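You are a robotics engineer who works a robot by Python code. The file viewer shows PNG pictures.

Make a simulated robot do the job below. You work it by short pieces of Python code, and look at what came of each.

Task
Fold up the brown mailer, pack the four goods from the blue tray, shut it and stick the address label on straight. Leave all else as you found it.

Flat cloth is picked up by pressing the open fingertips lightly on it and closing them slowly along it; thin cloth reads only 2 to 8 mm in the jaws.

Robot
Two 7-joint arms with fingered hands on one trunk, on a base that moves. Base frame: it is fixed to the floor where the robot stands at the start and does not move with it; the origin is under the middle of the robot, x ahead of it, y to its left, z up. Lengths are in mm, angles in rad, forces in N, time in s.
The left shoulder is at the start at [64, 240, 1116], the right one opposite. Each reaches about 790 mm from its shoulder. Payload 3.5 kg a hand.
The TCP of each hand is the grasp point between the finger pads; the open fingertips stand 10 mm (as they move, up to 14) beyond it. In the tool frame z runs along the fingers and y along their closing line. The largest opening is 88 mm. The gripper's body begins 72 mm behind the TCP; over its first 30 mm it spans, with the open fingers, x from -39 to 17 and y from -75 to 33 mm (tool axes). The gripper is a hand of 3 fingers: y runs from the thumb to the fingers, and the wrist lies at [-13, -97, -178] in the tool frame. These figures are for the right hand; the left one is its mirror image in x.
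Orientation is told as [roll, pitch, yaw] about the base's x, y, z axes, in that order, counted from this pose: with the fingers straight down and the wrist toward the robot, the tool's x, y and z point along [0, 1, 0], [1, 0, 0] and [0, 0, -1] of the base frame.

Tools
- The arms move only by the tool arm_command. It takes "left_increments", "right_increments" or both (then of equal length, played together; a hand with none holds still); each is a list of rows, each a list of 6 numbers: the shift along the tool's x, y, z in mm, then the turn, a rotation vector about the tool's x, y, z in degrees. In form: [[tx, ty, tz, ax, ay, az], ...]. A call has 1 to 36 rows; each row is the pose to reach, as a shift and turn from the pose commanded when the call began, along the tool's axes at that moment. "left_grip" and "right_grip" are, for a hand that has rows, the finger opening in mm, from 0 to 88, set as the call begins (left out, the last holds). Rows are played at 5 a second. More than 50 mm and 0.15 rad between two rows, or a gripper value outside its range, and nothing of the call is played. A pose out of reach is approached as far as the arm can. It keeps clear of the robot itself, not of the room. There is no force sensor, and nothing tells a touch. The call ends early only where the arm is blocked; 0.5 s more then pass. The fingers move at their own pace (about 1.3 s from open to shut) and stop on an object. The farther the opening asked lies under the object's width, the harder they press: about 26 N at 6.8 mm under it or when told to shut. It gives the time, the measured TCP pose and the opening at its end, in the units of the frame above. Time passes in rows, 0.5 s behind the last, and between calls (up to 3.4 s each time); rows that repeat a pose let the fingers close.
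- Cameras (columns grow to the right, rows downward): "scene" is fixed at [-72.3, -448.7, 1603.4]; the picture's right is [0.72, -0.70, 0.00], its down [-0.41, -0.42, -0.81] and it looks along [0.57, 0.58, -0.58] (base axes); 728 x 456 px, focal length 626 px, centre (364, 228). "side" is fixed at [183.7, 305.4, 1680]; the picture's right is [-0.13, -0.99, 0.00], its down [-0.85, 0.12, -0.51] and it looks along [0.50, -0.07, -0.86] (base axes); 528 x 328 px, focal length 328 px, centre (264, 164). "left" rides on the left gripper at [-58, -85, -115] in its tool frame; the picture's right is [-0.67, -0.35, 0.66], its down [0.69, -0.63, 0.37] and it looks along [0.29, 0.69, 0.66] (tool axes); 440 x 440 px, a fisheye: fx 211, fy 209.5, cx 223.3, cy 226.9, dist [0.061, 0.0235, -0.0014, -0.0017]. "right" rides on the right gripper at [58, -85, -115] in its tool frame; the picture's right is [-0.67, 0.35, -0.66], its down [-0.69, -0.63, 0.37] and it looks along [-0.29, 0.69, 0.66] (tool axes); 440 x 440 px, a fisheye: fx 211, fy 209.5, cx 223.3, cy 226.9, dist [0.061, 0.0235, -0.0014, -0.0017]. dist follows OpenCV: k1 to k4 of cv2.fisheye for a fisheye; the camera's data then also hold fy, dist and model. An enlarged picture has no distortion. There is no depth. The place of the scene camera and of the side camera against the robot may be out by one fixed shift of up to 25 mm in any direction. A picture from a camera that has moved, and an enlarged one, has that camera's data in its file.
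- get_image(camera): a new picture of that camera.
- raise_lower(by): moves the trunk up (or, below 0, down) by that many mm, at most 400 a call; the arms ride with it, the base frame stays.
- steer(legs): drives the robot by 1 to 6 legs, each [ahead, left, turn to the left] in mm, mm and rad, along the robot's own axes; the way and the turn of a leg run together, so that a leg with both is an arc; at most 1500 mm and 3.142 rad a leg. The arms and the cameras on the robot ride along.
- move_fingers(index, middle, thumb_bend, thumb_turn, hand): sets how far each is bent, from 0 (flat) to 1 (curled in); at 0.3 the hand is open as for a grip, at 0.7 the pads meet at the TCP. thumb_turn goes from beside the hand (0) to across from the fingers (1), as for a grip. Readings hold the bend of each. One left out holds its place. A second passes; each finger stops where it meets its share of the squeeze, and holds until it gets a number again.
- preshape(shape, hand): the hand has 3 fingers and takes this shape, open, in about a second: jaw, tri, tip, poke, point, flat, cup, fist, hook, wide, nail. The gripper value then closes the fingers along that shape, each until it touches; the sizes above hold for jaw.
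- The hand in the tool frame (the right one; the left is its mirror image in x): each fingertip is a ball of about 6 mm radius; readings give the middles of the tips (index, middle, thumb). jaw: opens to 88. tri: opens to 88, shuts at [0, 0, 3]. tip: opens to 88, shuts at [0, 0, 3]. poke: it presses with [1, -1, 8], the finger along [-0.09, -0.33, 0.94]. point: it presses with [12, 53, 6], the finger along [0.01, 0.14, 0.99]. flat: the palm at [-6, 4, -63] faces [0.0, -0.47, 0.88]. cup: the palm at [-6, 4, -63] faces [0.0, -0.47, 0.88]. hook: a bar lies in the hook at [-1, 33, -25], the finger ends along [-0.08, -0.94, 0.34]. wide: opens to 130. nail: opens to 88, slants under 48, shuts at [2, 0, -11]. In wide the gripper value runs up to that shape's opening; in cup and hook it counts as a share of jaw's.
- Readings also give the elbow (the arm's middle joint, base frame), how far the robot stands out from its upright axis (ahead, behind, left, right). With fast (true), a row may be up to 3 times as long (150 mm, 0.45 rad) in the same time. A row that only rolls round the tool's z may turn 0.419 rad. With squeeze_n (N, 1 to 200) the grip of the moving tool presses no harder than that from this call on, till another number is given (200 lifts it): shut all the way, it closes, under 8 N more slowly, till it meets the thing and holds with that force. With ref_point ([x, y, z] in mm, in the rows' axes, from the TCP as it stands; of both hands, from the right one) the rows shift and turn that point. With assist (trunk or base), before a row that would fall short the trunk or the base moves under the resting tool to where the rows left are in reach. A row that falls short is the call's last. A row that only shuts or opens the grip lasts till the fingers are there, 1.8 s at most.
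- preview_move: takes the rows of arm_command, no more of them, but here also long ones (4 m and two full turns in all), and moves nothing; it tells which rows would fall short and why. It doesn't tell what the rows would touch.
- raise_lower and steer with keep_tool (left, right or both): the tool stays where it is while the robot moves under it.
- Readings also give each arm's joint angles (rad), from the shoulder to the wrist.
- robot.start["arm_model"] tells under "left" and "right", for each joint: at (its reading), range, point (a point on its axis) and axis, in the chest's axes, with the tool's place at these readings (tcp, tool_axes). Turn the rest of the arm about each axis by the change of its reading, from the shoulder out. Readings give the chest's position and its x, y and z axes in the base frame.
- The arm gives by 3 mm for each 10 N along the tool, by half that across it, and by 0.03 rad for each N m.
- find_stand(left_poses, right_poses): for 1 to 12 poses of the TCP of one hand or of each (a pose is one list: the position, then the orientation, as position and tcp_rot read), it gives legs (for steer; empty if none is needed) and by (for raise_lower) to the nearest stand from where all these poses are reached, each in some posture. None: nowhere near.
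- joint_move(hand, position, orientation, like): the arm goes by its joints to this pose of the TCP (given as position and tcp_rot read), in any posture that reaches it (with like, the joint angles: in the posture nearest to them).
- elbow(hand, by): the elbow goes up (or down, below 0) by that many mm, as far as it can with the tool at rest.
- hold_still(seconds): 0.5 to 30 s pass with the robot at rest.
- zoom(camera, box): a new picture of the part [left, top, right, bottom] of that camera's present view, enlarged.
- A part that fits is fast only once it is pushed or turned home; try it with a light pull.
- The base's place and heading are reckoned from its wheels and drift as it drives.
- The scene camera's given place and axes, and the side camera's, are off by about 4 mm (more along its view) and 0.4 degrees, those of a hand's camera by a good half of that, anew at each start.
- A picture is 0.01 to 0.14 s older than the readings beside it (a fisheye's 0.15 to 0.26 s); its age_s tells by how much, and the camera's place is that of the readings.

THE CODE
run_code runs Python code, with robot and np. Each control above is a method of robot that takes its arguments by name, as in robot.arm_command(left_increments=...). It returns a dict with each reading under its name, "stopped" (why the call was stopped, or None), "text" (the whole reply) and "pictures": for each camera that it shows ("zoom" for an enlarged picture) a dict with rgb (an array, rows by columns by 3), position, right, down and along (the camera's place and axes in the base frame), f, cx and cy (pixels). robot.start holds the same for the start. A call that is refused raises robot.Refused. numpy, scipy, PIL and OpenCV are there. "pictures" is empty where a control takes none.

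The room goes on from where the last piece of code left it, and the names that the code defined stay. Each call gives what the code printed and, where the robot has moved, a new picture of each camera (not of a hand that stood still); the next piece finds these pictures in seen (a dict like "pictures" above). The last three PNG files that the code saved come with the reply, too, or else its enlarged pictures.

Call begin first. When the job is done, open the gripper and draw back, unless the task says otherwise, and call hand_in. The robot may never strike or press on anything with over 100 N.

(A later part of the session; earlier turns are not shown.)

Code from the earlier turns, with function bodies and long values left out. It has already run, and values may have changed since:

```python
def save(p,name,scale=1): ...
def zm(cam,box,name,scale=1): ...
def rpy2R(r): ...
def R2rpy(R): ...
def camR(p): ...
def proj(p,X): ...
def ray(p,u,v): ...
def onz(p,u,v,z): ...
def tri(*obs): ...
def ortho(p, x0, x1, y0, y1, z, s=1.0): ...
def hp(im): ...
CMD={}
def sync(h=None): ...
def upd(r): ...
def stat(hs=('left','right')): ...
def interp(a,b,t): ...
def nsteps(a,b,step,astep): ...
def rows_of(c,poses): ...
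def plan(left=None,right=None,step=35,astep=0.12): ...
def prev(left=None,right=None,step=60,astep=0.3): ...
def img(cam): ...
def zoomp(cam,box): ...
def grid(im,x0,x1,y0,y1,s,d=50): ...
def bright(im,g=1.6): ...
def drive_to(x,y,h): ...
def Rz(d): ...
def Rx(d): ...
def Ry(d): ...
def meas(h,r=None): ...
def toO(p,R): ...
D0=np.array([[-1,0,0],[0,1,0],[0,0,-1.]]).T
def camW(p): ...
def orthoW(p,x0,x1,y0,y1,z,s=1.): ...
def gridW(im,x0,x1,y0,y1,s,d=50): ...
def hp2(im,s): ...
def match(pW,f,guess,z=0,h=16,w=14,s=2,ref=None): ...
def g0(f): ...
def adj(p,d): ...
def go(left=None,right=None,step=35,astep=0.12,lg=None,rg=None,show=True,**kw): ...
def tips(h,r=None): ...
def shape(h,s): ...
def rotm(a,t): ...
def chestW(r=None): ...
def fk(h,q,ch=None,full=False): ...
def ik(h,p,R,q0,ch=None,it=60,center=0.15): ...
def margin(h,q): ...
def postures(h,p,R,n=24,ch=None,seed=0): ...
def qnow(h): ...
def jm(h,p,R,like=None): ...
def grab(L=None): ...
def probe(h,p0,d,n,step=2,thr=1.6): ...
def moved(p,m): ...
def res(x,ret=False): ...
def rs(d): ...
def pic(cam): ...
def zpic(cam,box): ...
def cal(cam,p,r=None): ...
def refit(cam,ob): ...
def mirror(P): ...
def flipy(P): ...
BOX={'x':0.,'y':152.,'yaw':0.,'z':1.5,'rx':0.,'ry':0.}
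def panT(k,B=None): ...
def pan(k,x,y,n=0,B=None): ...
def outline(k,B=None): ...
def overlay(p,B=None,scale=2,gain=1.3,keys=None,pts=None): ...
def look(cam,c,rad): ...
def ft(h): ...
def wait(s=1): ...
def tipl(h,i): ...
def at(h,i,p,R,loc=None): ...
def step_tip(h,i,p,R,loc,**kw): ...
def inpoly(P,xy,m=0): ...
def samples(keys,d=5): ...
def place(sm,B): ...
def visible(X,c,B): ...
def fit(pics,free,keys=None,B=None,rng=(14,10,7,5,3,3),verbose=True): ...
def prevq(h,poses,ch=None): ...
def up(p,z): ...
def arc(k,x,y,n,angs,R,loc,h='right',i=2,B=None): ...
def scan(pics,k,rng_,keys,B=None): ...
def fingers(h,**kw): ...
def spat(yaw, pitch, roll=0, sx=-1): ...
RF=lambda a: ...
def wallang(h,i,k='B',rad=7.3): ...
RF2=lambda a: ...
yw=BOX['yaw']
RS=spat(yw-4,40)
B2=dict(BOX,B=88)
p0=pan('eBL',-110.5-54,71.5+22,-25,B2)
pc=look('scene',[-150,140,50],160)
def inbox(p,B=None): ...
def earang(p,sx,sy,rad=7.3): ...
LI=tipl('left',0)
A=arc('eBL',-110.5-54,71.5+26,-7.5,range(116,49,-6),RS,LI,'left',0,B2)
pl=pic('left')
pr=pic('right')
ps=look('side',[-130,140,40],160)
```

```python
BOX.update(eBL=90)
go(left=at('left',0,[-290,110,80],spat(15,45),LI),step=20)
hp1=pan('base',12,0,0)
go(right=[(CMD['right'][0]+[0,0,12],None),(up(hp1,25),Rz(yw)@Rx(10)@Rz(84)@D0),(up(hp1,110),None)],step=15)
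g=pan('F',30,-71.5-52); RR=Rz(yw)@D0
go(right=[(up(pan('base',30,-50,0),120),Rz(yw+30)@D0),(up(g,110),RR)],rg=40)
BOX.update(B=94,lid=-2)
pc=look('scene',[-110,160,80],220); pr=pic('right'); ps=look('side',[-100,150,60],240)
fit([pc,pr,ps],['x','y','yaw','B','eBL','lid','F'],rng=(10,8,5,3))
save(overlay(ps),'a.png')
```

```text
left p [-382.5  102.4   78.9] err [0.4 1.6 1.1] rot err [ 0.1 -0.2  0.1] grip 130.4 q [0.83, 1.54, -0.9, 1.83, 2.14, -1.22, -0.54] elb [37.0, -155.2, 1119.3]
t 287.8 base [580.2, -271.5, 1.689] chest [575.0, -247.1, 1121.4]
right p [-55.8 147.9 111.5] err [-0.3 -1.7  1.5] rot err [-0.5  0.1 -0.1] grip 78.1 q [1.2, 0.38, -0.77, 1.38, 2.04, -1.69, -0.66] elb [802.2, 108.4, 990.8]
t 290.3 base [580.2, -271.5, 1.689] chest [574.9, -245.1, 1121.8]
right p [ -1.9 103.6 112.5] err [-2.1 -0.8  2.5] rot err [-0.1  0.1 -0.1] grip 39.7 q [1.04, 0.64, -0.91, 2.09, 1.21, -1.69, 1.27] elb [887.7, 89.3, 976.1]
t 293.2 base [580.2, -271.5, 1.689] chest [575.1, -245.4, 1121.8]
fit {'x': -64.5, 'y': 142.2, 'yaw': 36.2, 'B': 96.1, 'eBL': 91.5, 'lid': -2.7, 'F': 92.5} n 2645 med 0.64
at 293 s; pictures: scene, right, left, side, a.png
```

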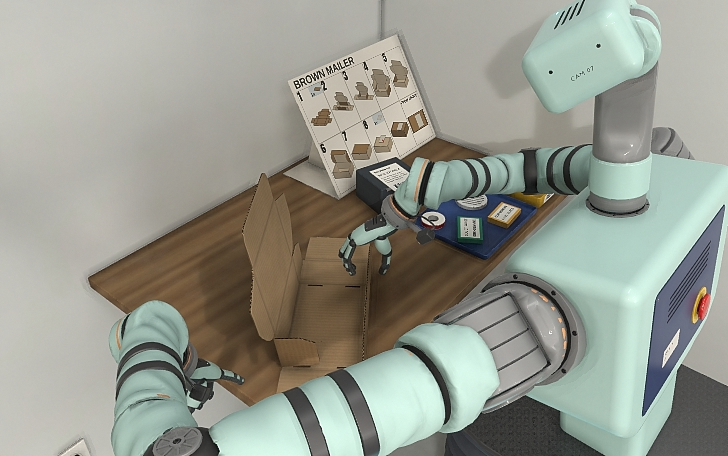

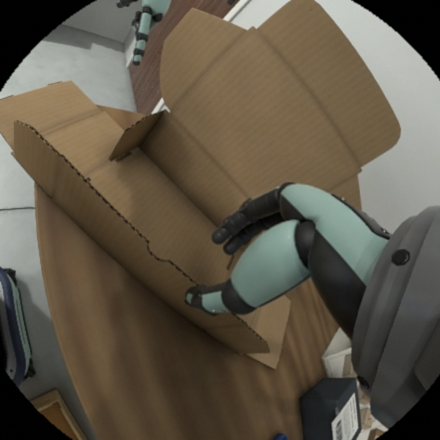

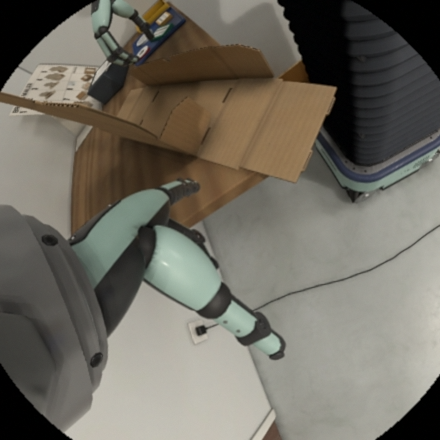

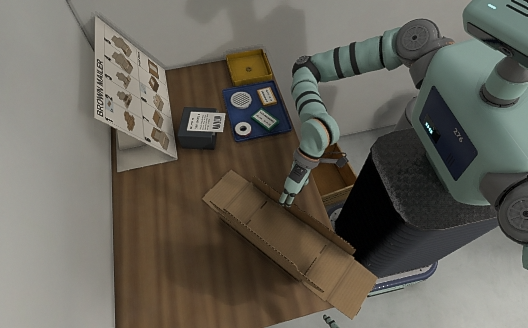

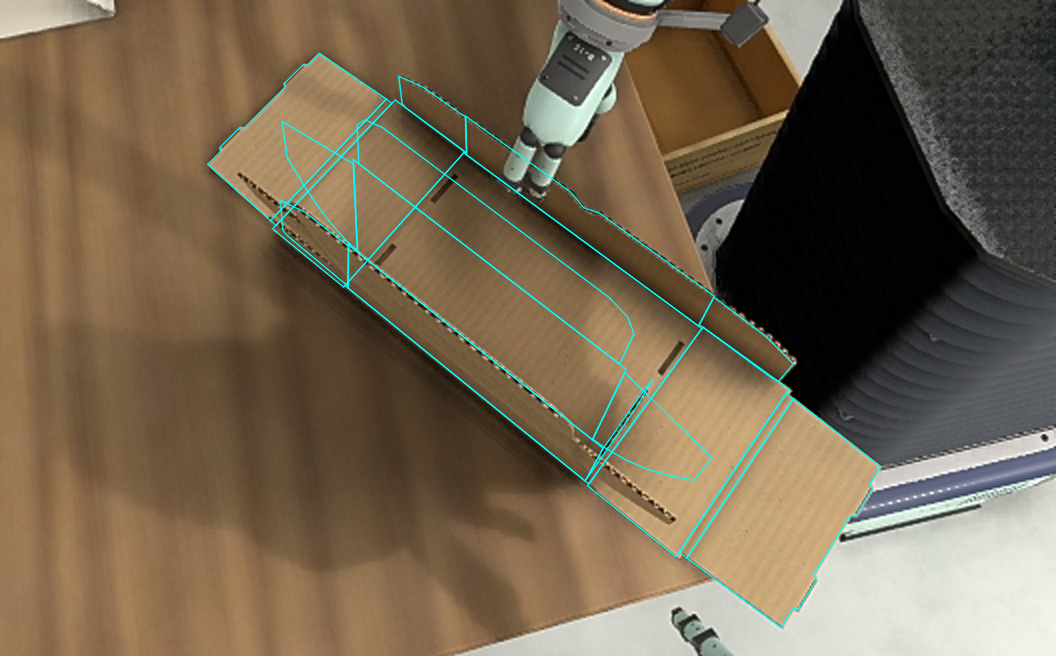

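```python
BOX.update(B=84,lid=-2)
fit([pc,pr,ps],['B','eBL','lid'],keys=['B','lid','tuck','fL','fR','eBL','eBR'],rng=(8,5,3))
save(np.hstack([overlay(pr,scale=1.5),overlay(pc,scale=660/456)]),'b.png')
g=pan('F',35,-71.5-50); 
go(right=[(up(g,100),RR),(g,RR)],step=15,show=False); go(right=(g,RR),rg=0,squeeze_n=22); wait(0.7); print(ft('right'))
def carry(h,B1,k,x,y,dz=2,n=8,extra=0):
    R_=CMD[h][1]; p_=CMD[h][0]; R0_,t0=panT('base'); loc=R0_.T@(p_-t0); Rl=R0_.T@R_; out=[]
    for i in range(1,n+1):
        B=dict(BOX); B.update({kk:BOX[kk]+(B1[kk]-BOX[kk])*i/n for kk in B1}); R1,t1=panT('base',B)
        out.append((R1@loc+t1+[0,0,dz],Rz(extra*i/n)@R1@Rl))
    return out
W=carry('right',dict(x=-40,y=152,yaw=0),'F',0,0,extra=-6); prev(right=W)
go(right=W,step=10,astep=0.06)
BOX.update(x=-42,y=152,yaw=0)
pc=look('scene',[-60,160,80],220); pr=pic('right'); ps=look('side',[-50,150,60],260)
fit([pr,ps],['x','y','yaw'],keys=['base','oL','iL','oR','iR'],rng=(25,20,14,10,8,5,3))
save(overlay(ps),'a.png')
```

```text
fit {'B': 82.0, 'eBL': 90.1, 'lid': -0.6} n 1509 med 0.68
right p [  5.1 103.5  52.3] err [ 0.4 -3.4  0.8] rot err [-0.1 -0.1 -0. ] grip 0.1 q [0.92, 0.62, -0.96, 2.02, 1.03, -1.53, 1.15] elb [896.2, 62.6, 948.6]
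t 296.6 base [580.2, -271.5, 1.689] chest [575.2, -245.4, 1121.8]
([[5.1, 5.1, 2.6], [-4.5, 5.2, 4.1], [1.6, -5.2, 3.6]], [0.71, 0.7, 0.7, 1.0], 0.1)
every row is in reach
right fingertips at the last pose, as now bent (base frame): [[527.0, 158.0, 811.0], [537.0, 158.0, 810.0], [532.0, 148.0, 811.0]]
right p [-6.3 81.2 54.7] err [-1.3 -1.4  1.2] rot err [-0.1 -0.3  0.4] grip 0.1 q [0.79, 0.28, -0.91, 2.03, 0.98, -2.42, 2.13] elb [814.5, 22.5, 882.2]
t 300.8 base [580.2, -271.5, 1.689] chest [574.6, -245.5, 1121.4]
fit {'x': -36.4, 'y': 153.6, 'yaw': -2.2} n 673 med 0.76
at 301 s; pictures: scene, right, side, b.png, a.png
```

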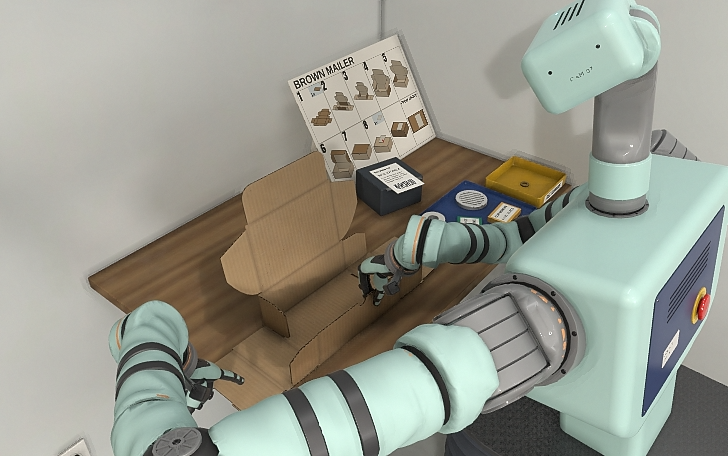

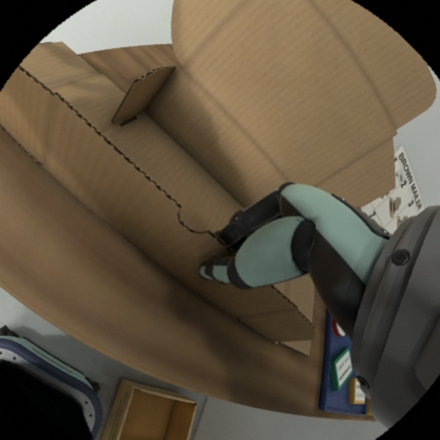

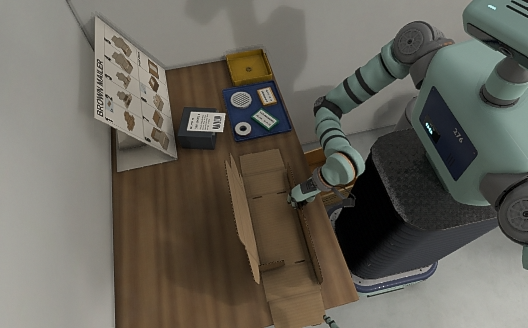

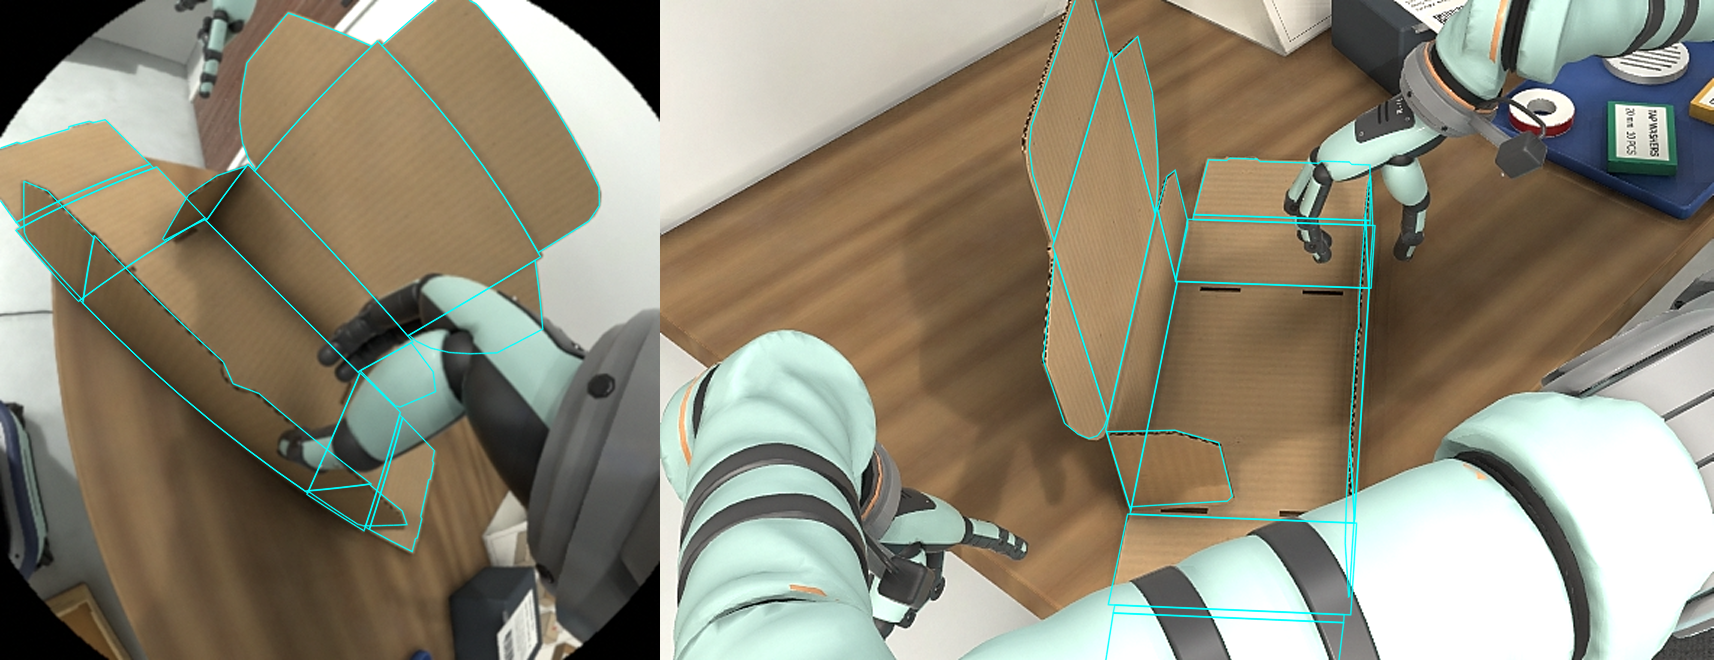

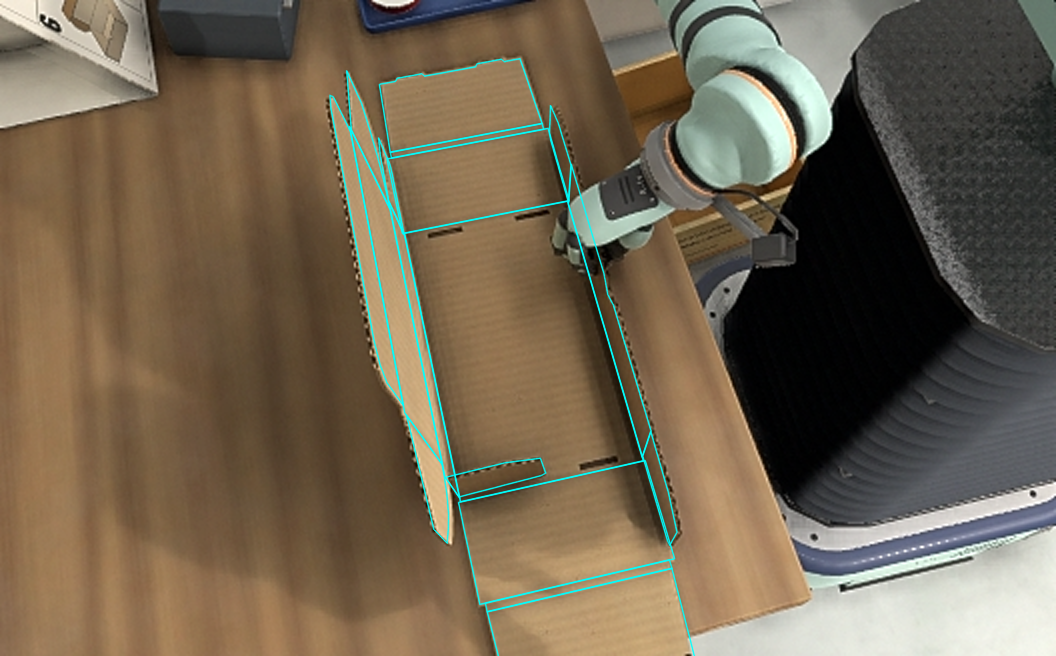

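```python
go(right=(CMD['right'][0]+[0,0,-2],None),rg=40,squeeze_n=200,show=False); wait(0.6)
yw=BOX['yaw']; RH=Rz(yw+88)@D0; hp_=pan('base',10,-49,0)
go(right=[(CMD['right'][0]+[0,0,55],None),(up(pan('base',10,-35),110),RH),(up(pan('base',10,-35),30),RH),(up(hp_,22),RH)],rg=80)
go(right=(up(hp_,5),RH),step=6); print(tips('right'))
pc=look('scene',[-60,150,60],200); ps=look('side',[-50,150,60],240)
fit([pc,ps],['x','y','yaw','F','eFL'],rng=(8,5,3))
LI=np.array([-10,82,-22.]); print(ft('left'))
RS=spat(yw+8,42); B2=dict(BOX,F=90)
A=arc('eFL',-110.5-54,-71.5-22,-7.5,range(-4,115,6),RS,LI,'left',0,B2)
p0=pan('eFL',-110.5-54,-71.5-22,-22,B2)
W=[at('left',0,[-260,40,85],RS,LI),at('left',0,p0+[-10,-5,55],RS,LI),at('left',0,p0,RS,LI)]
print(prevq('left',W+A[::4])); prev(left=W+A[::2])
save(overlay(ps),'a.png')
```

```text
right p [-28.  101.9  23.7] err [ 0.2 -2.4  1.7] rot err [-0.2  0.2  0.1] grip 81.1 q [0.86, 0.43, -0.76, 1.67, 1.55, -1.48, -0.1] elb [850.8, 53.1, 913.6]
t 306.6 base [580.2, -271.5, 1.689] chest [573.6, -245.2, 1120.6]
right p [-30.  102.6  10. ] err [-1.8 -1.7  5. ] rot err [0.  0.9 0. ] grip 80.1 q [0.84, 0.42, -0.76, 1.64, 1.53, -1.45, -0.15] elb [847.5, 45.7, 908.9]
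t 307.4 base [580.2, -271.5, 1.689] chest [575.0, -247.7, 1119.7]
[[-75.4 101.3   6.4]
 [-75.3 114.6   7.3]
 [ 16.   99.5   8.1]]
fit {'x': -36.8, 'y': 153.2, 'yaw': -2.8, 'F': 88.8, 'eFL': -1.5} n 2163 med 0.64
([[-10.1, 81.3, -20.4], [7.6, -12.3, -33.1], [-0.6, -63.2, -4.7]], [0.0, 0.9, 0.11, 0.96], 130.4)
[(np.float64(0.44), np.float64(0.0)), (np.float64(0.46), np.float64(0.0)), (np.float64(0.55), np.float64(0.0)), (np.float64(0.6), np.float64(0.0)), (np.float64(0.69), np.float64(0.0)), (np.float64(0.77), np.float64(0.0)), (np.float64(0.82), np.float64(0.0)), (np.float64(0.83), np.float64(0.0))]
every row is in reach
left fingertips at the last pose, as now bent (base frame): [[388.0, 193.0, 783.0], [299.0, 188.0, 817.0], [247.0, 165.0, 802.0]]
at 307 s; pictures: scene, right, side, a.png
```

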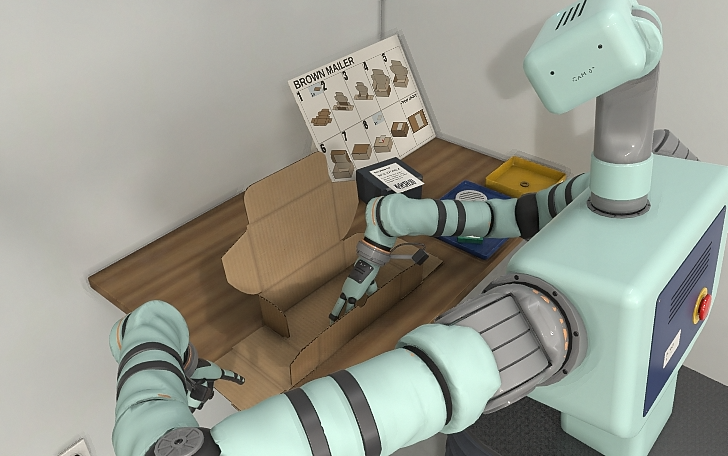

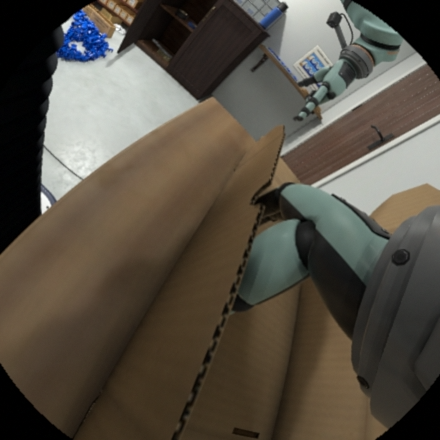

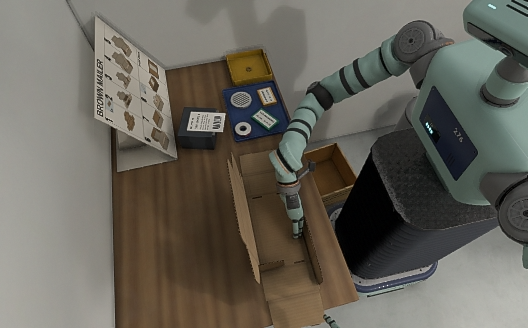

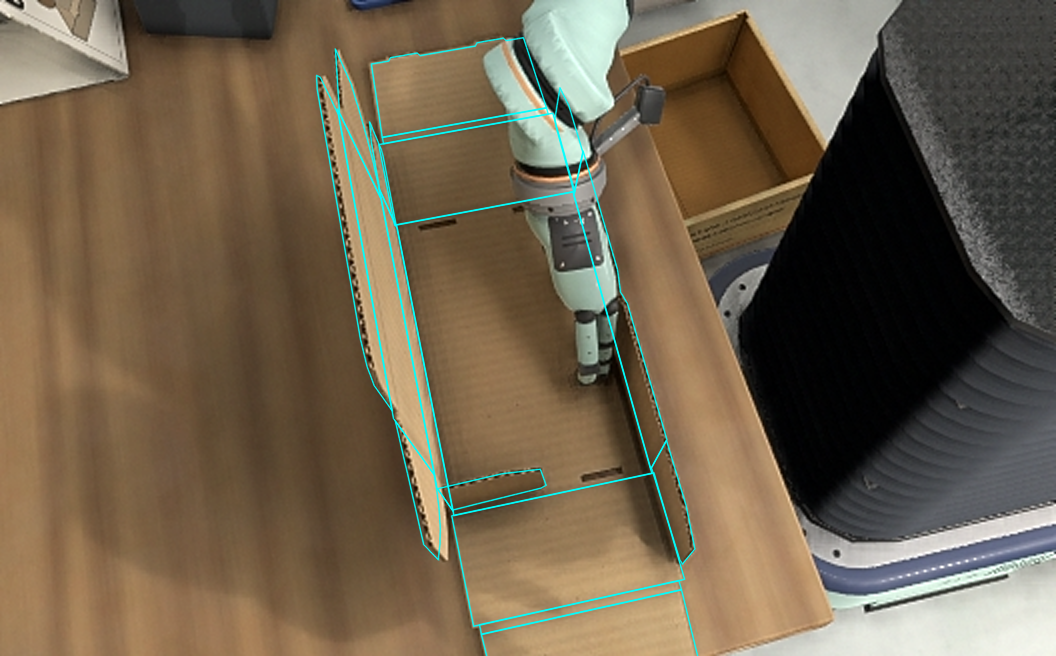

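```python
go(left=W,step=20); go(left=A[:12],step=10); print(earang(tips('left')[0],-1,-1),ft('left'),tips('left')[0])
LI=tipl('left',0)
A2=arc('eFL',-110.5-54,-71.5-24,-7.5,range(70,113,6),RS,LI,'left',0,B2)
go(left=A2,step=8); print(earang(tips('left')[0],-1,-1),ft('left'))
BOX.update(eFL=112); pl=pic('left'); ps=look('side',[-130,140,40],160)
fit([pl,ps],['x','y','yaw','eFL','F'],rng=(10,8,5,3))
save(overlay(pl),'a.png'); save(overlay(ps),'b.png')
```

```text
left p [-288.5   68.6   21.1] err [ 2.2  0.8 -0.9] rot err [ 0.1 -0.1  0.5] grip 130.4 q [0.78, 1.36, -0.95, 1.99, 1.87, -1.13, -0.42] elb [47.2, -132.6, 1067.5]
t 309.9 base [580.2, -271.5, 1.689] chest [575.3, -247.6, 1119.5]
left p [-263.7  136.6   23.5] err [2.2 2.3 1.5] rot err [-0.1 -0.3  0.3] grip 130.5 q [0.94, 1.17, -0.98, 1.73, 1.94, -1.26, -0.44] elb [77.1, -76.6, 1041.6]
t 313.0 base [580.2, -271.5, 1.689] chest [575.3, -247.4, 1119.5]
(np.float64(65.0), np.float64(59.8)) ([[-7.1, 80.8, -21.2], [7.6, -12.3, -33.1], [-0.6, -63.2, -4.7]], [0.0, 0.9, 0.11, 0.96], 130.5) [-179.9  138.5   24.9]
left p [-215.8  139.6   25.7] err [2.8 1.5 1.2] rot err [ 0.1 -0.2  0.5] grip 134.8 q [1.0, 1.07, -1.02, 1.74, 1.87, -1.28, -0.3] elb [91.1, -55.4, 1037.1]
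t 315.4 base [580.2, -271.5, 1.689] chest [574.7, -246.0, 1120.1]
(np.float64(116.8), np.float64(60.2)) ([[-7.4, 84.2, -26.1], [7.6, -12.3, -33.1], [-0.6, -63.2, -4.7]], [0.0, 0.9, 0.11, 0.96], 134.8)
fit {'x': -37.3, 'y': 154.8, 'yaw': -2.6, 'eFL': 114.1, 'F': 86.8} n 1389 med 0.73
at 316 s; pictures: scene, right, left, side, a.png, b.png
```

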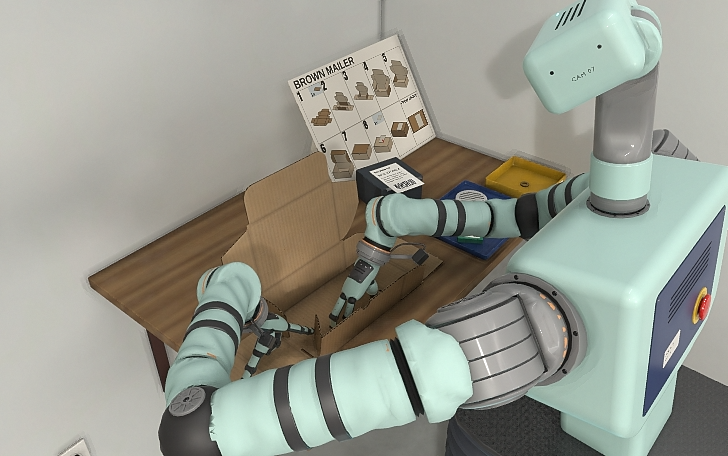

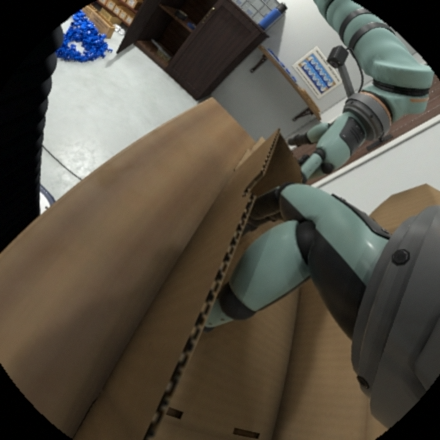

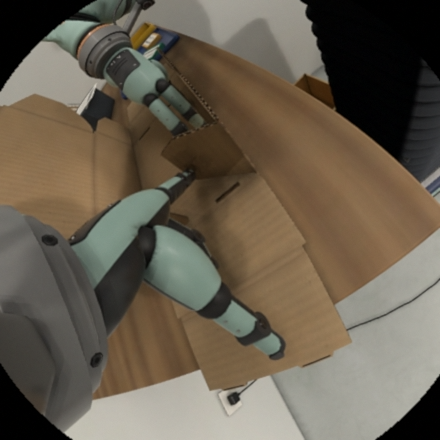

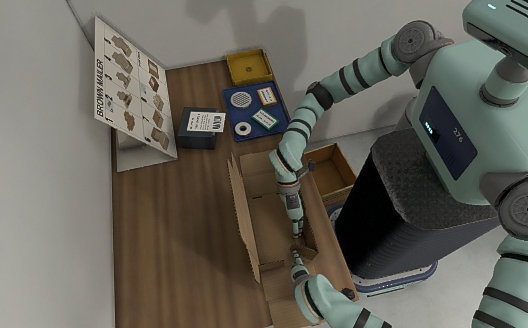

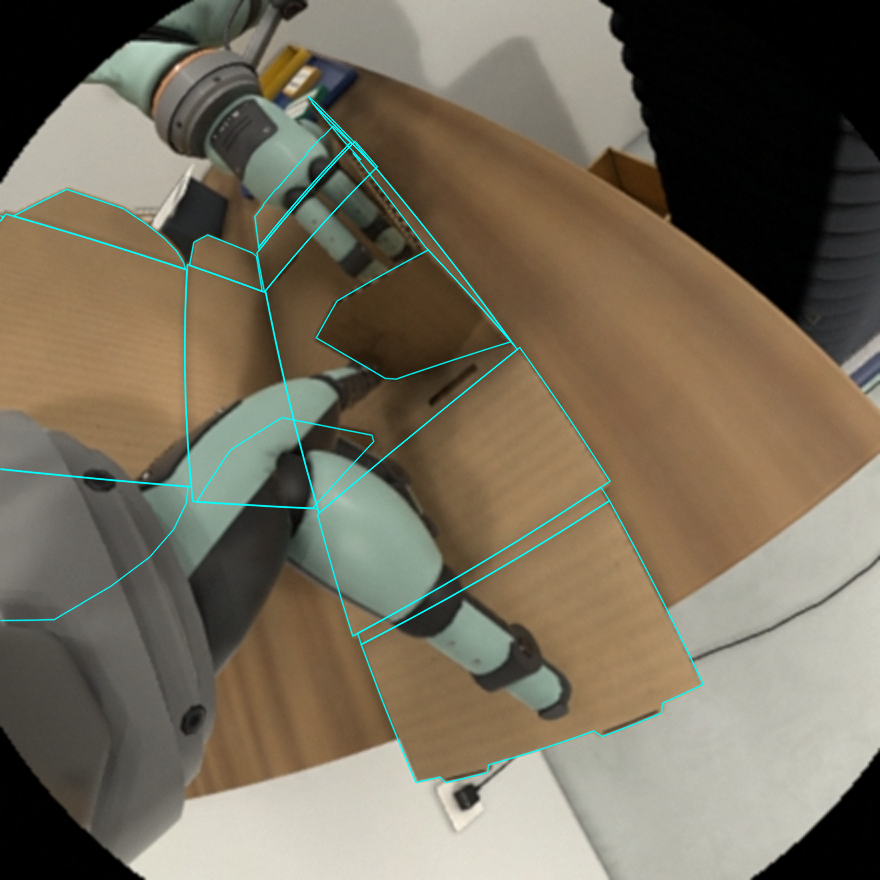

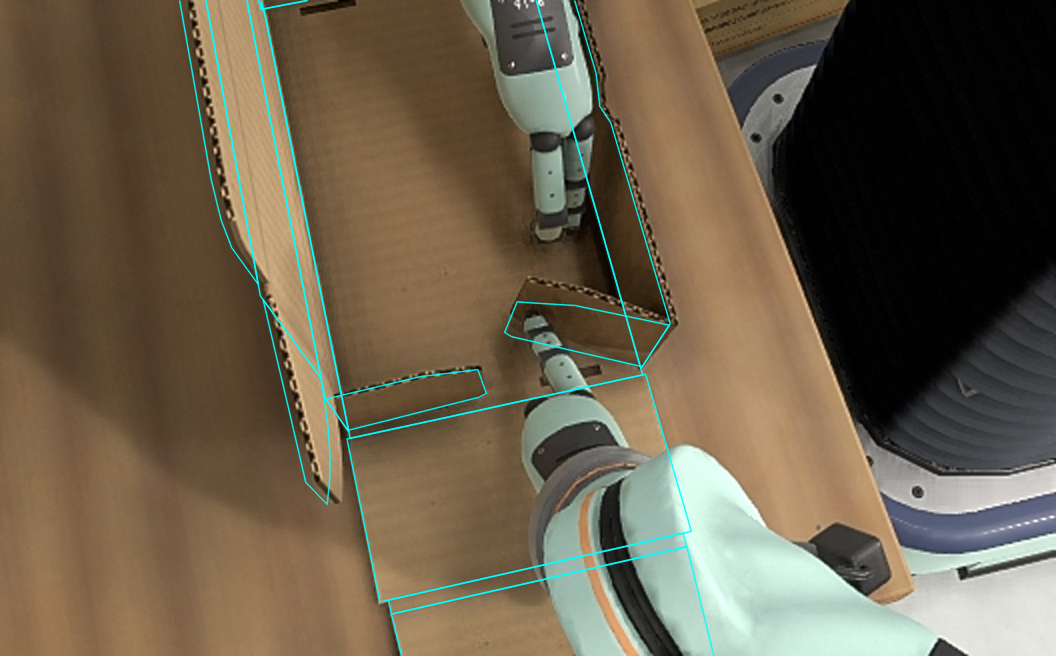

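```python
go(left=arc('eFL',-110.5-54,-71.5-24,-7.5,range(106,51,-6),RS,LI,'left',0,B2),step=10,show=False)
go(left=at('left',0,pan('base',-200,-30,70),RS,LI),step=15); wait(1)
BOX.update(eFL=92); pl=pic('left'); ps=look('side',[-130,140,40],160); pc=look('scene',[-100,150,60],180)
fit([pl,ps,pc],['x','y','yaw','eFL','F','eBL','B','lid'],rng=(10,8,5,3))
save(overlay(pl),'a.png'); save(overlay(ps),'b.png')
```

```text
left p [-319.3  133.3   71.6] err [3.  0.9 1.1] rot err [ 0.1 -0.2  0.3] grip 129.5 q [0.92, 1.34, -0.91, 1.75, 2.13, -1.33, -0.55] elb [53.7, -108.2, 1083.0]
t 319.7 base [580.2, -271.5, 1.689] chest [574.6, -246.4, 1120.1]
fit {'x': -38.2, 'y': 154.4, 'yaw': -2.7, 'eFL': 82.7, 'F': 84.4, 'eBL': 92.8, 'B': 84.0, 'lid': -2.3} n 2699 med 0.65
at 321 s; pictures: scene, left, side, a.png, b.png
```

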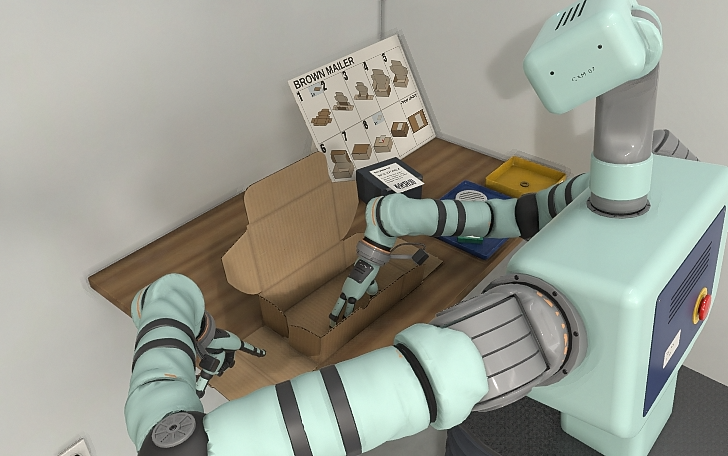

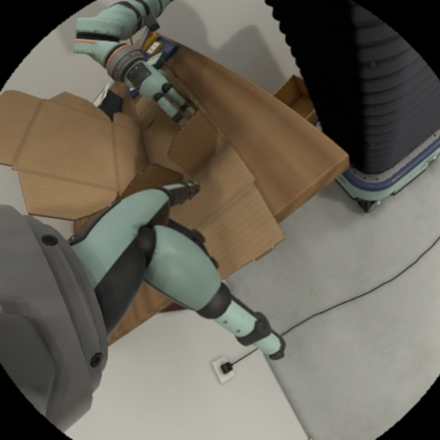

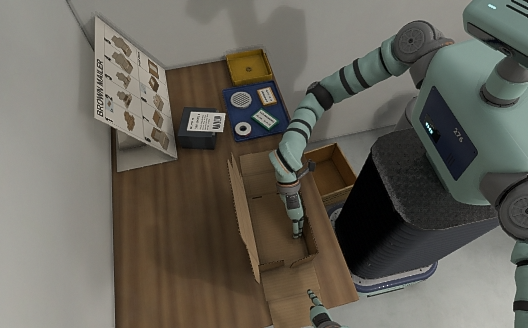

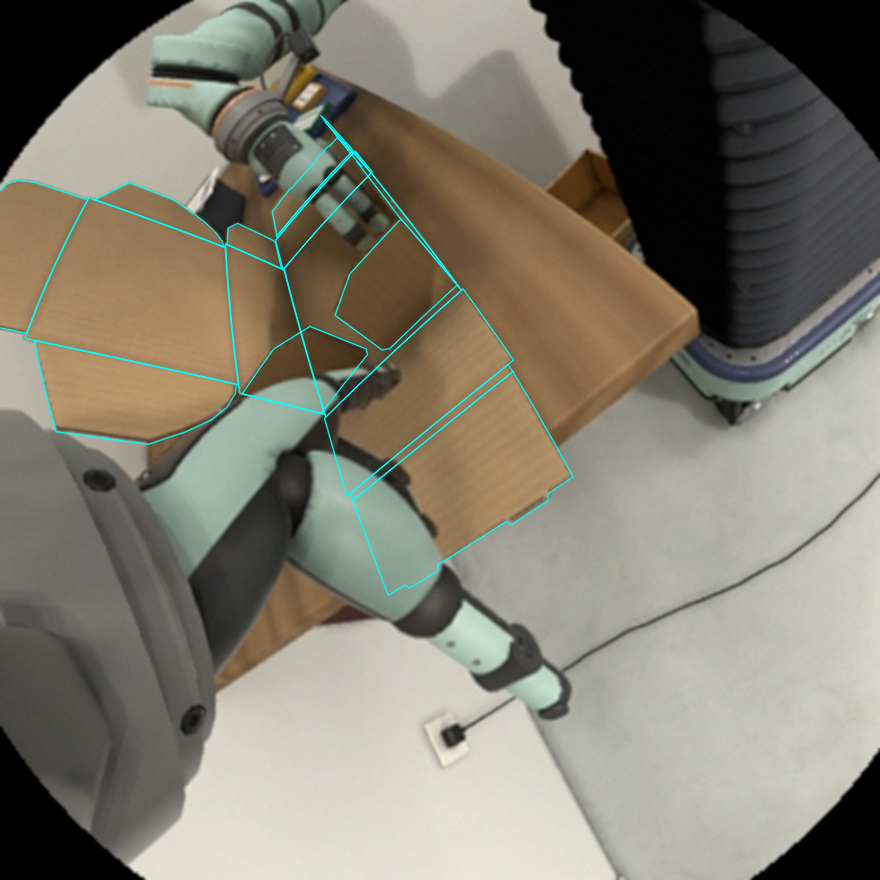

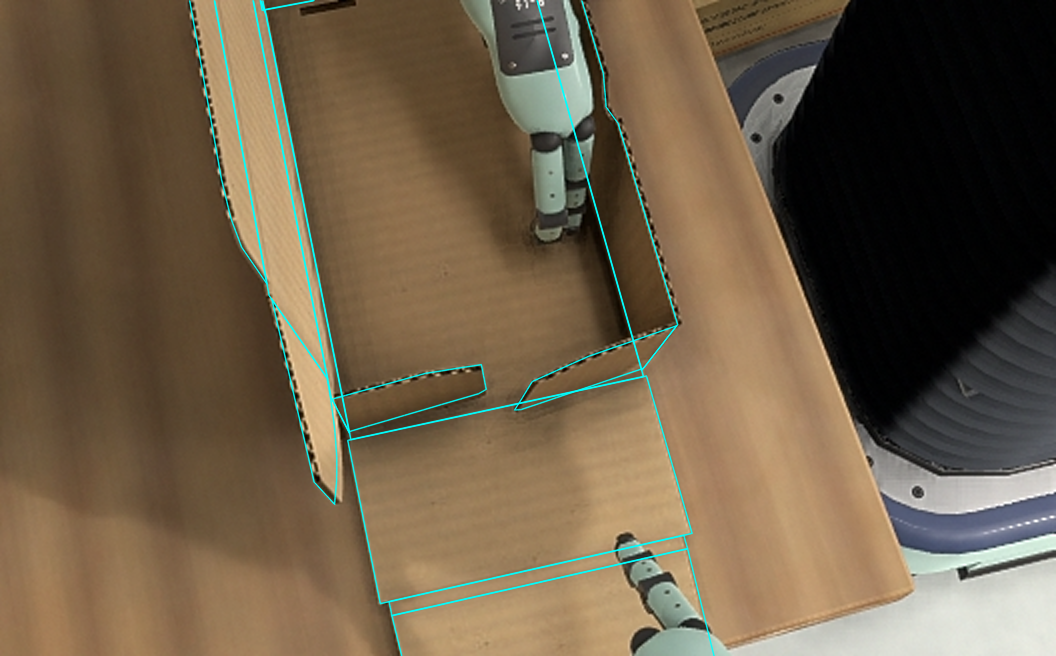

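```python
go(right=[(CMD['right'][0]+[0,10,20],None),(up(pan('base',20,-30),115),None),(up(pan('base',215,-60),120),None)],step=25,left=at('left',0,pan('base',-200,-10,130),RS,LI))
shape('left','jaw'); fingers('right',index=0,middle=0.9,thumb_bend=0.1,thumb_turn=1); wait(1.5); print(ft('right'),ft('left'))
yw=BOX['yaw']; RHL=Rz(yw-88)@D0; hp_=pan('base',-8,-5,0)
go(left=[(up(pan('base',-120,-5),125),RHL),(up(hp_,120),RHL),(up(hp_,25),RHL)],lg=80)
go(left=(up(hp_,5),RHL),step=6); print(tips('left'))
pc=look('scene',[-30,150,60],220); ps=look('side',[0,150,60],240); pl=pic('left')
fit([pc,ps,pl],['x','y','yaw','F','B','lid'],rng=(8,5,3))
save(overlay(ps),'a.png')
```

```text
left p [-320.3  153.7  130.3] err [ 1.9  1.3 -0.2] rot err [ 0.1 -0.2  0.2] grip 131.2 q [1.05, 1.36, -0.89, 1.71, 2.26, -1.48, -0.48] elb [56.3, -97.8, 1107.9]
right p [174.3  83.5 120.3] err [ 0.4 -1.   0.3] rot err [-0.3  0.2  0.1] grip 81.3 q [0.71, 0.98, -0.42, 1.97, 2.1, -1.66, -0.21] elb [1008.3, 11.6, 984.7]
t 327.3 base [580.2, -271.5, 1.689] chest [575.0, -245.5, 1121.0]
left jaw [0.29, 0.35, 0.36, 0.97] [[-5.4, 51.4, 2.4], [8.9, 43.8, 4.5], [0.0, -51.3, 0.6]]
right ([[9.0, 61.9, -3.4], [-7.8, -4.2, -12.0], [1.2, -63.2, -4.7]], [0.18, 0.79, 0.0, 0.98], 110.8)
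([[10.0, 78.6, -19.4], [-8.5, -11.0, -33.2], [1.2, -63.2, -4.7]], [0.0, 0.9, 0.01, 0.96], 128.5) ([[-5.2, 50.2, 2.4], [9.1, 49.7, 2.7], [0.1, -50.1, 1.3]], [0.3, 0.3, 0.35, 0.97], 82.8)
left p [-45.4 151.6  27.3] err [1.  1.8 2.3] rot err [ 0.2 -0.1  0.4] grip 78.6 q [1.1, 0.7, -1.05, 1.55, 1.83, -1.14, -0.36] elb [179.1, 9.0, 997.4]
t 334.6 base [580.2, -271.5, 1.689] chest [575.5, -244.6, 1121.0]
left p [-45.1 153.4  11.4] err [1.3 3.6 6.4] rot err [ 0.3 -0.9  0.4] grip 77.6 q [1.07, 0.68, -1.04, 1.51, 1.82, -1.11, -0.42] elb [184.4, 7.1, 982.5]
t 335.7 base [580.1, -271.5, 1.689] chest [574.5, -247.1, 1122.9]
[[  1.3 148.1   9.6]
 [  0.9 162.7   8.8]
 [-91.9 154.1   8.2]]
fit {'x': -38.6, 'y': 154.2, 'yaw': -2.6, 'F': 83.7, 'B': 87.1, 'lid': -6.9} n 2437 med 0.69
at 336 s; pictures: scene, right, left, side, a.png
```

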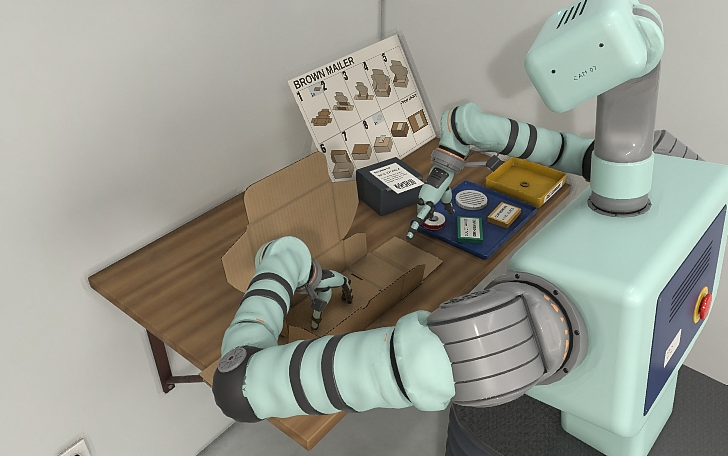

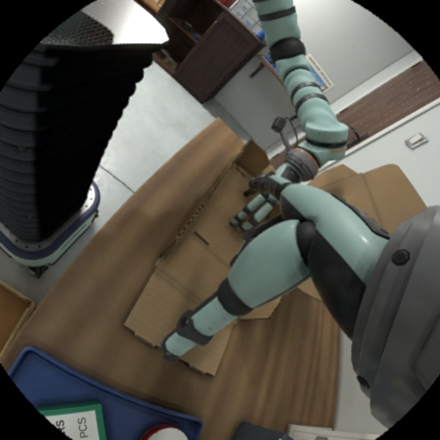

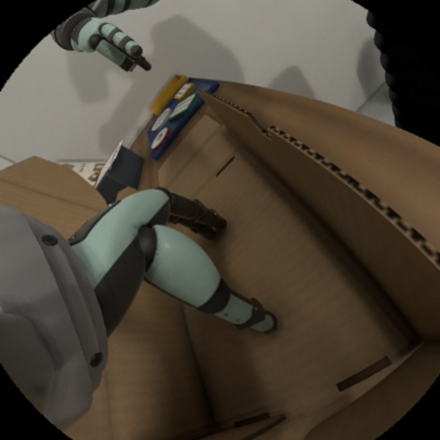

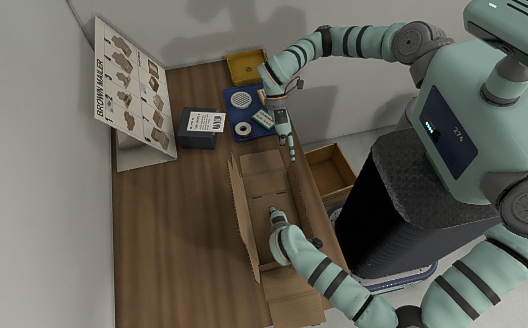

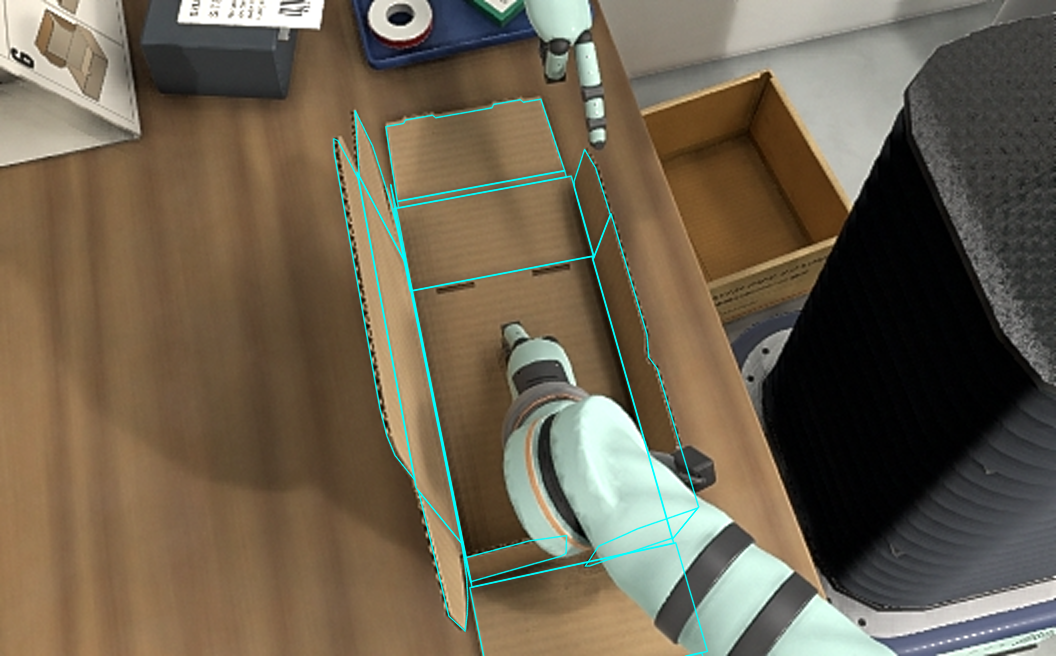

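```python
BOX.update(B=84,lid=-2.3)
ps=look('side',[370,250,30],170); pc=look('scene',[370,250,30],130)
save(bright(ps['rgb'],1.4),'a.png',2); save(pc,'b.png',1.5)
PS_t,PC_t=ps,pc
```

```text
at 336 s; pictures: a.png, b.png
```

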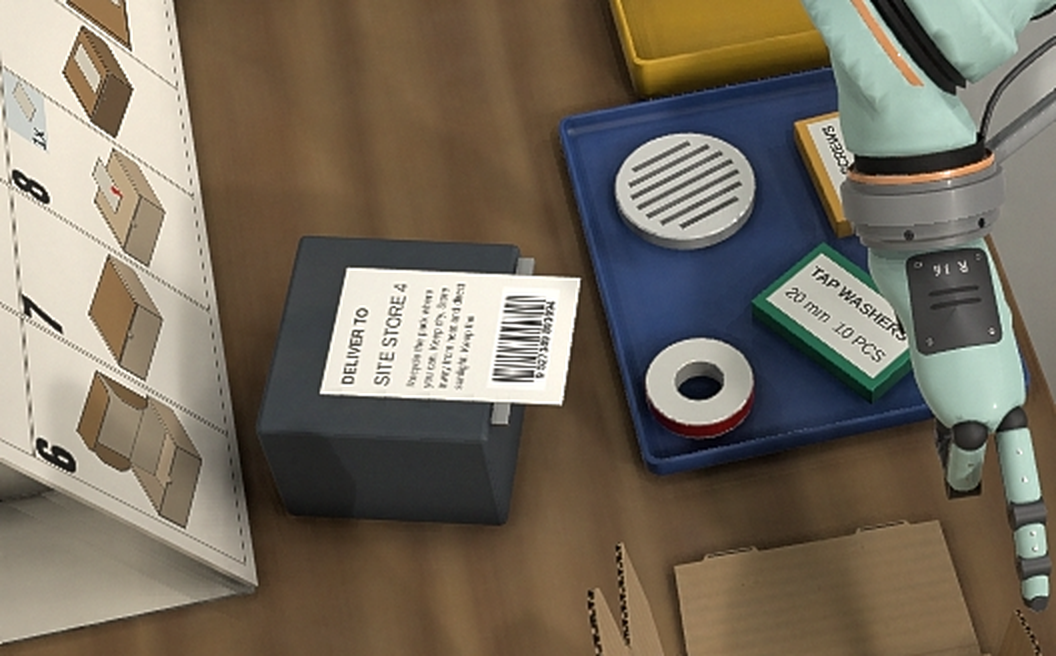

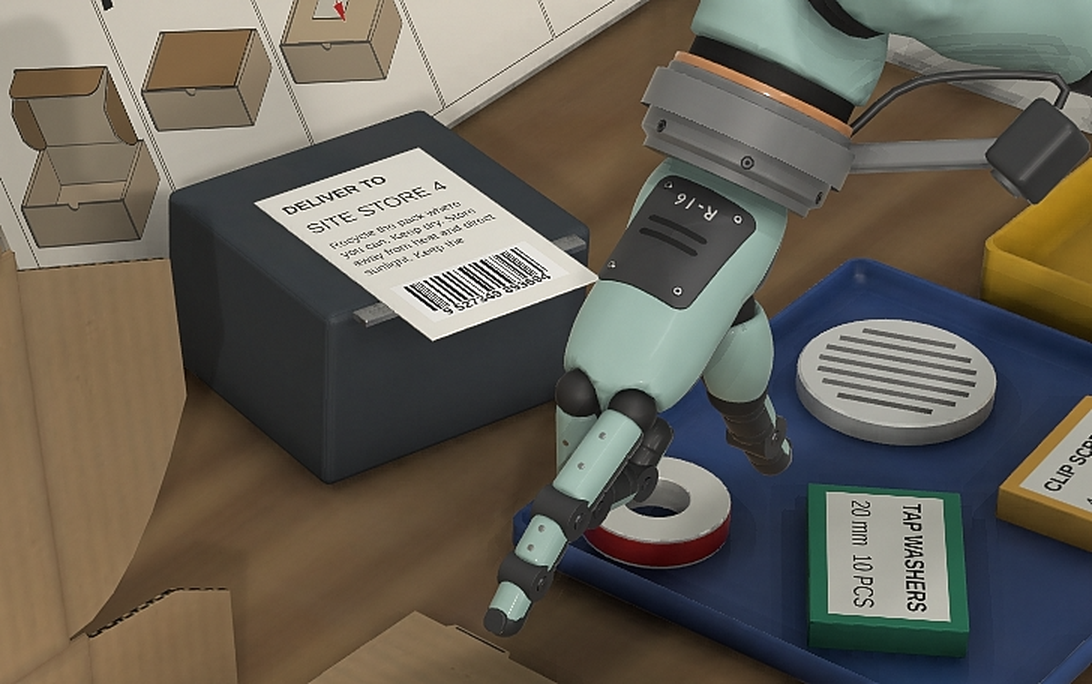

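```python
def T2(a,b,pa=None,pb=None,sa=2,sb=1.5):
    return tri((pa or PS_t,(a[0]+.5)/sa-.5,(a[1]+.5)/sa-.5),(pb or PC_t,(b[0]+.5)/sb-.5,(b[1]+.5)/sb-.5))
for n,a,b in[('lab TL',(320,393),(254,203)),('lab TR',(347,268),(420,148)),('lab BR',(580,278),(598,279)),('lab BL',(562,405),(434,340)),('disp near bottom',(505,523),(327,482)),('disp near top',(486,437),(330,320)),
  ('tape',(699,380),(657,498)),('grate',(685,187),(896,372)),('green a',(753,300),(810,485)),('green b',(822,243),(960,492)),('tray c',(647,465),(515,525)),('tab',(675,567),(414,612))]:
    print(n,*T2(a,b))
```

```text
lab TL [322.  354.4  74.8] [0.1, 0.1]
lab TR [395.5 331.5  74.1] [0.2, 0.2]
lab BR [358.9 222.7  75.4] [0.5, 0.5]
lab BL [287.4 245.2  74.5] [0.4, 0.4]
disp near bottom [277.7 283.6   1.9] [0.2, 0.2]
disp near top [277.6 283.4  73.3] [0.7, 0.7]
tape [330. 173.  15.] [0.1, 0.1]
grate [461.  151.5  12.3] [0.2, 0.2]
green a [373.4 134.7  14.7] [0.5, 0.5]
green b [403.   90.   14.5] [0.4, 0.4]
tray c [290.9 208.6   8. ] [0.6, 0.6]
tab [230.  208.    4.5] [0.1, 0.1]
at 336 s; pictures: none, as the robot has not moved
```

```python
RI=np.array([10,80,-21.])
RS=spat(180+yw-12,42); B2=dict(BOX,B=86)
A=arc('eBR',110.5+53,71.5+24,-7.5,range(-4,70,6),RS,RI,'right',0,B2)
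p0=pan('eBR',110.5+53,71.5+24,-20,B2)
W=[at('right',0,pan('base',205,0,90),RS,RI),at('right',0,pan('base',208,92,75),RS,RI),at('right',0,p0+[0,0,45],RS,RI),at('right',0,p0,RS,RI)]
print(prevq('right',W+A[::4])); print([ (w[0]+w[1]@tipl('right',2)).round().tolist() for w in W])
W[1]=at('right',0,pan('base',198,85,85),RS,RI)
go(right=W,step=20); print(tips('right'))
go(right=A,step=10); print(earang(tips('right')[0],1,1,9),ft('right'),tips('right')[0])
BOX.update(eBR=70); pl=pic('left'); pr=pic('right'); ps=look('side',[60,160,40],160)
fit([pl,ps,pr],['x','y','yaw','eBR','B'],rng=(10,8,5,3))
save(overlay(pr),'a.png'); save(overlay(ps),'b.png')
```

```text
[(np.float64(0.79), np.float64(0.0)), (np.float64(0.92), np.float64(0.0)), (np.float64(0.98), np.float64(0.0)), (np.float64(1.07), np.float64(0.0)), (np.float64(1.07), np.float64(0.0)), (np.float64(1.07), np.float64(0.0)), (np.float64(1.05), np.float64(0.0)), (np.float64(0.97), np.float64(0.0))]
[[307.0, 117.0, 110.0], [314.0, 209.0, 95.0], [270.0, 212.0, 88.0], [270.0, 212.0, 43.0]]
right p [211.3 227.4  22. ] err [-0.3 -0.7 -1.1] rot err [-0.4  0.2  0.2] grip 130.0 q [1.0, 0.68, -0.61, 1.17, 1.79, -1.67, -0.43] elb [910.9, 82.2, 977.8]
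t 339.8 base [580.1, -271.5, 1.689] chest [575.4, -246.9, 1119.5]
[[127.8 238.8  23.3]
 [216.1 235.2  56.8]
 [269.4 211.3  41.7]]
right p [182.3 163.4  27.9] err [-0.1 -0.3  0.2] rot err [-0.4  0.2  0.2] grip 122.9 q [0.86, 0.77, -0.62, 1.57, 1.76, -1.68, -0.17] elb [945.1, 54.5, 961.8]
t 342.9 base [580.2, -271.5, 1.689] chest [575.6, -246.1, 1119.6]
(np.float64(63.3), np.float64(59.1)) ([[10.4, 73.5, -14.7], [-8.5, -11.0, -33.2], [1.2, -63.2, -4.7]], [0.08, 0.9, 0.01, 0.96], 122.9) [107.2 172.1  24.5]
fit {'x': -38.1, 'y': 155.4, 'yaw': -2.8, 'eBR': 68.2, 'B': 88.2} n 2068 med 0.62
at 343 s; pictures: scene, right, left, side, a.png, b.png
```

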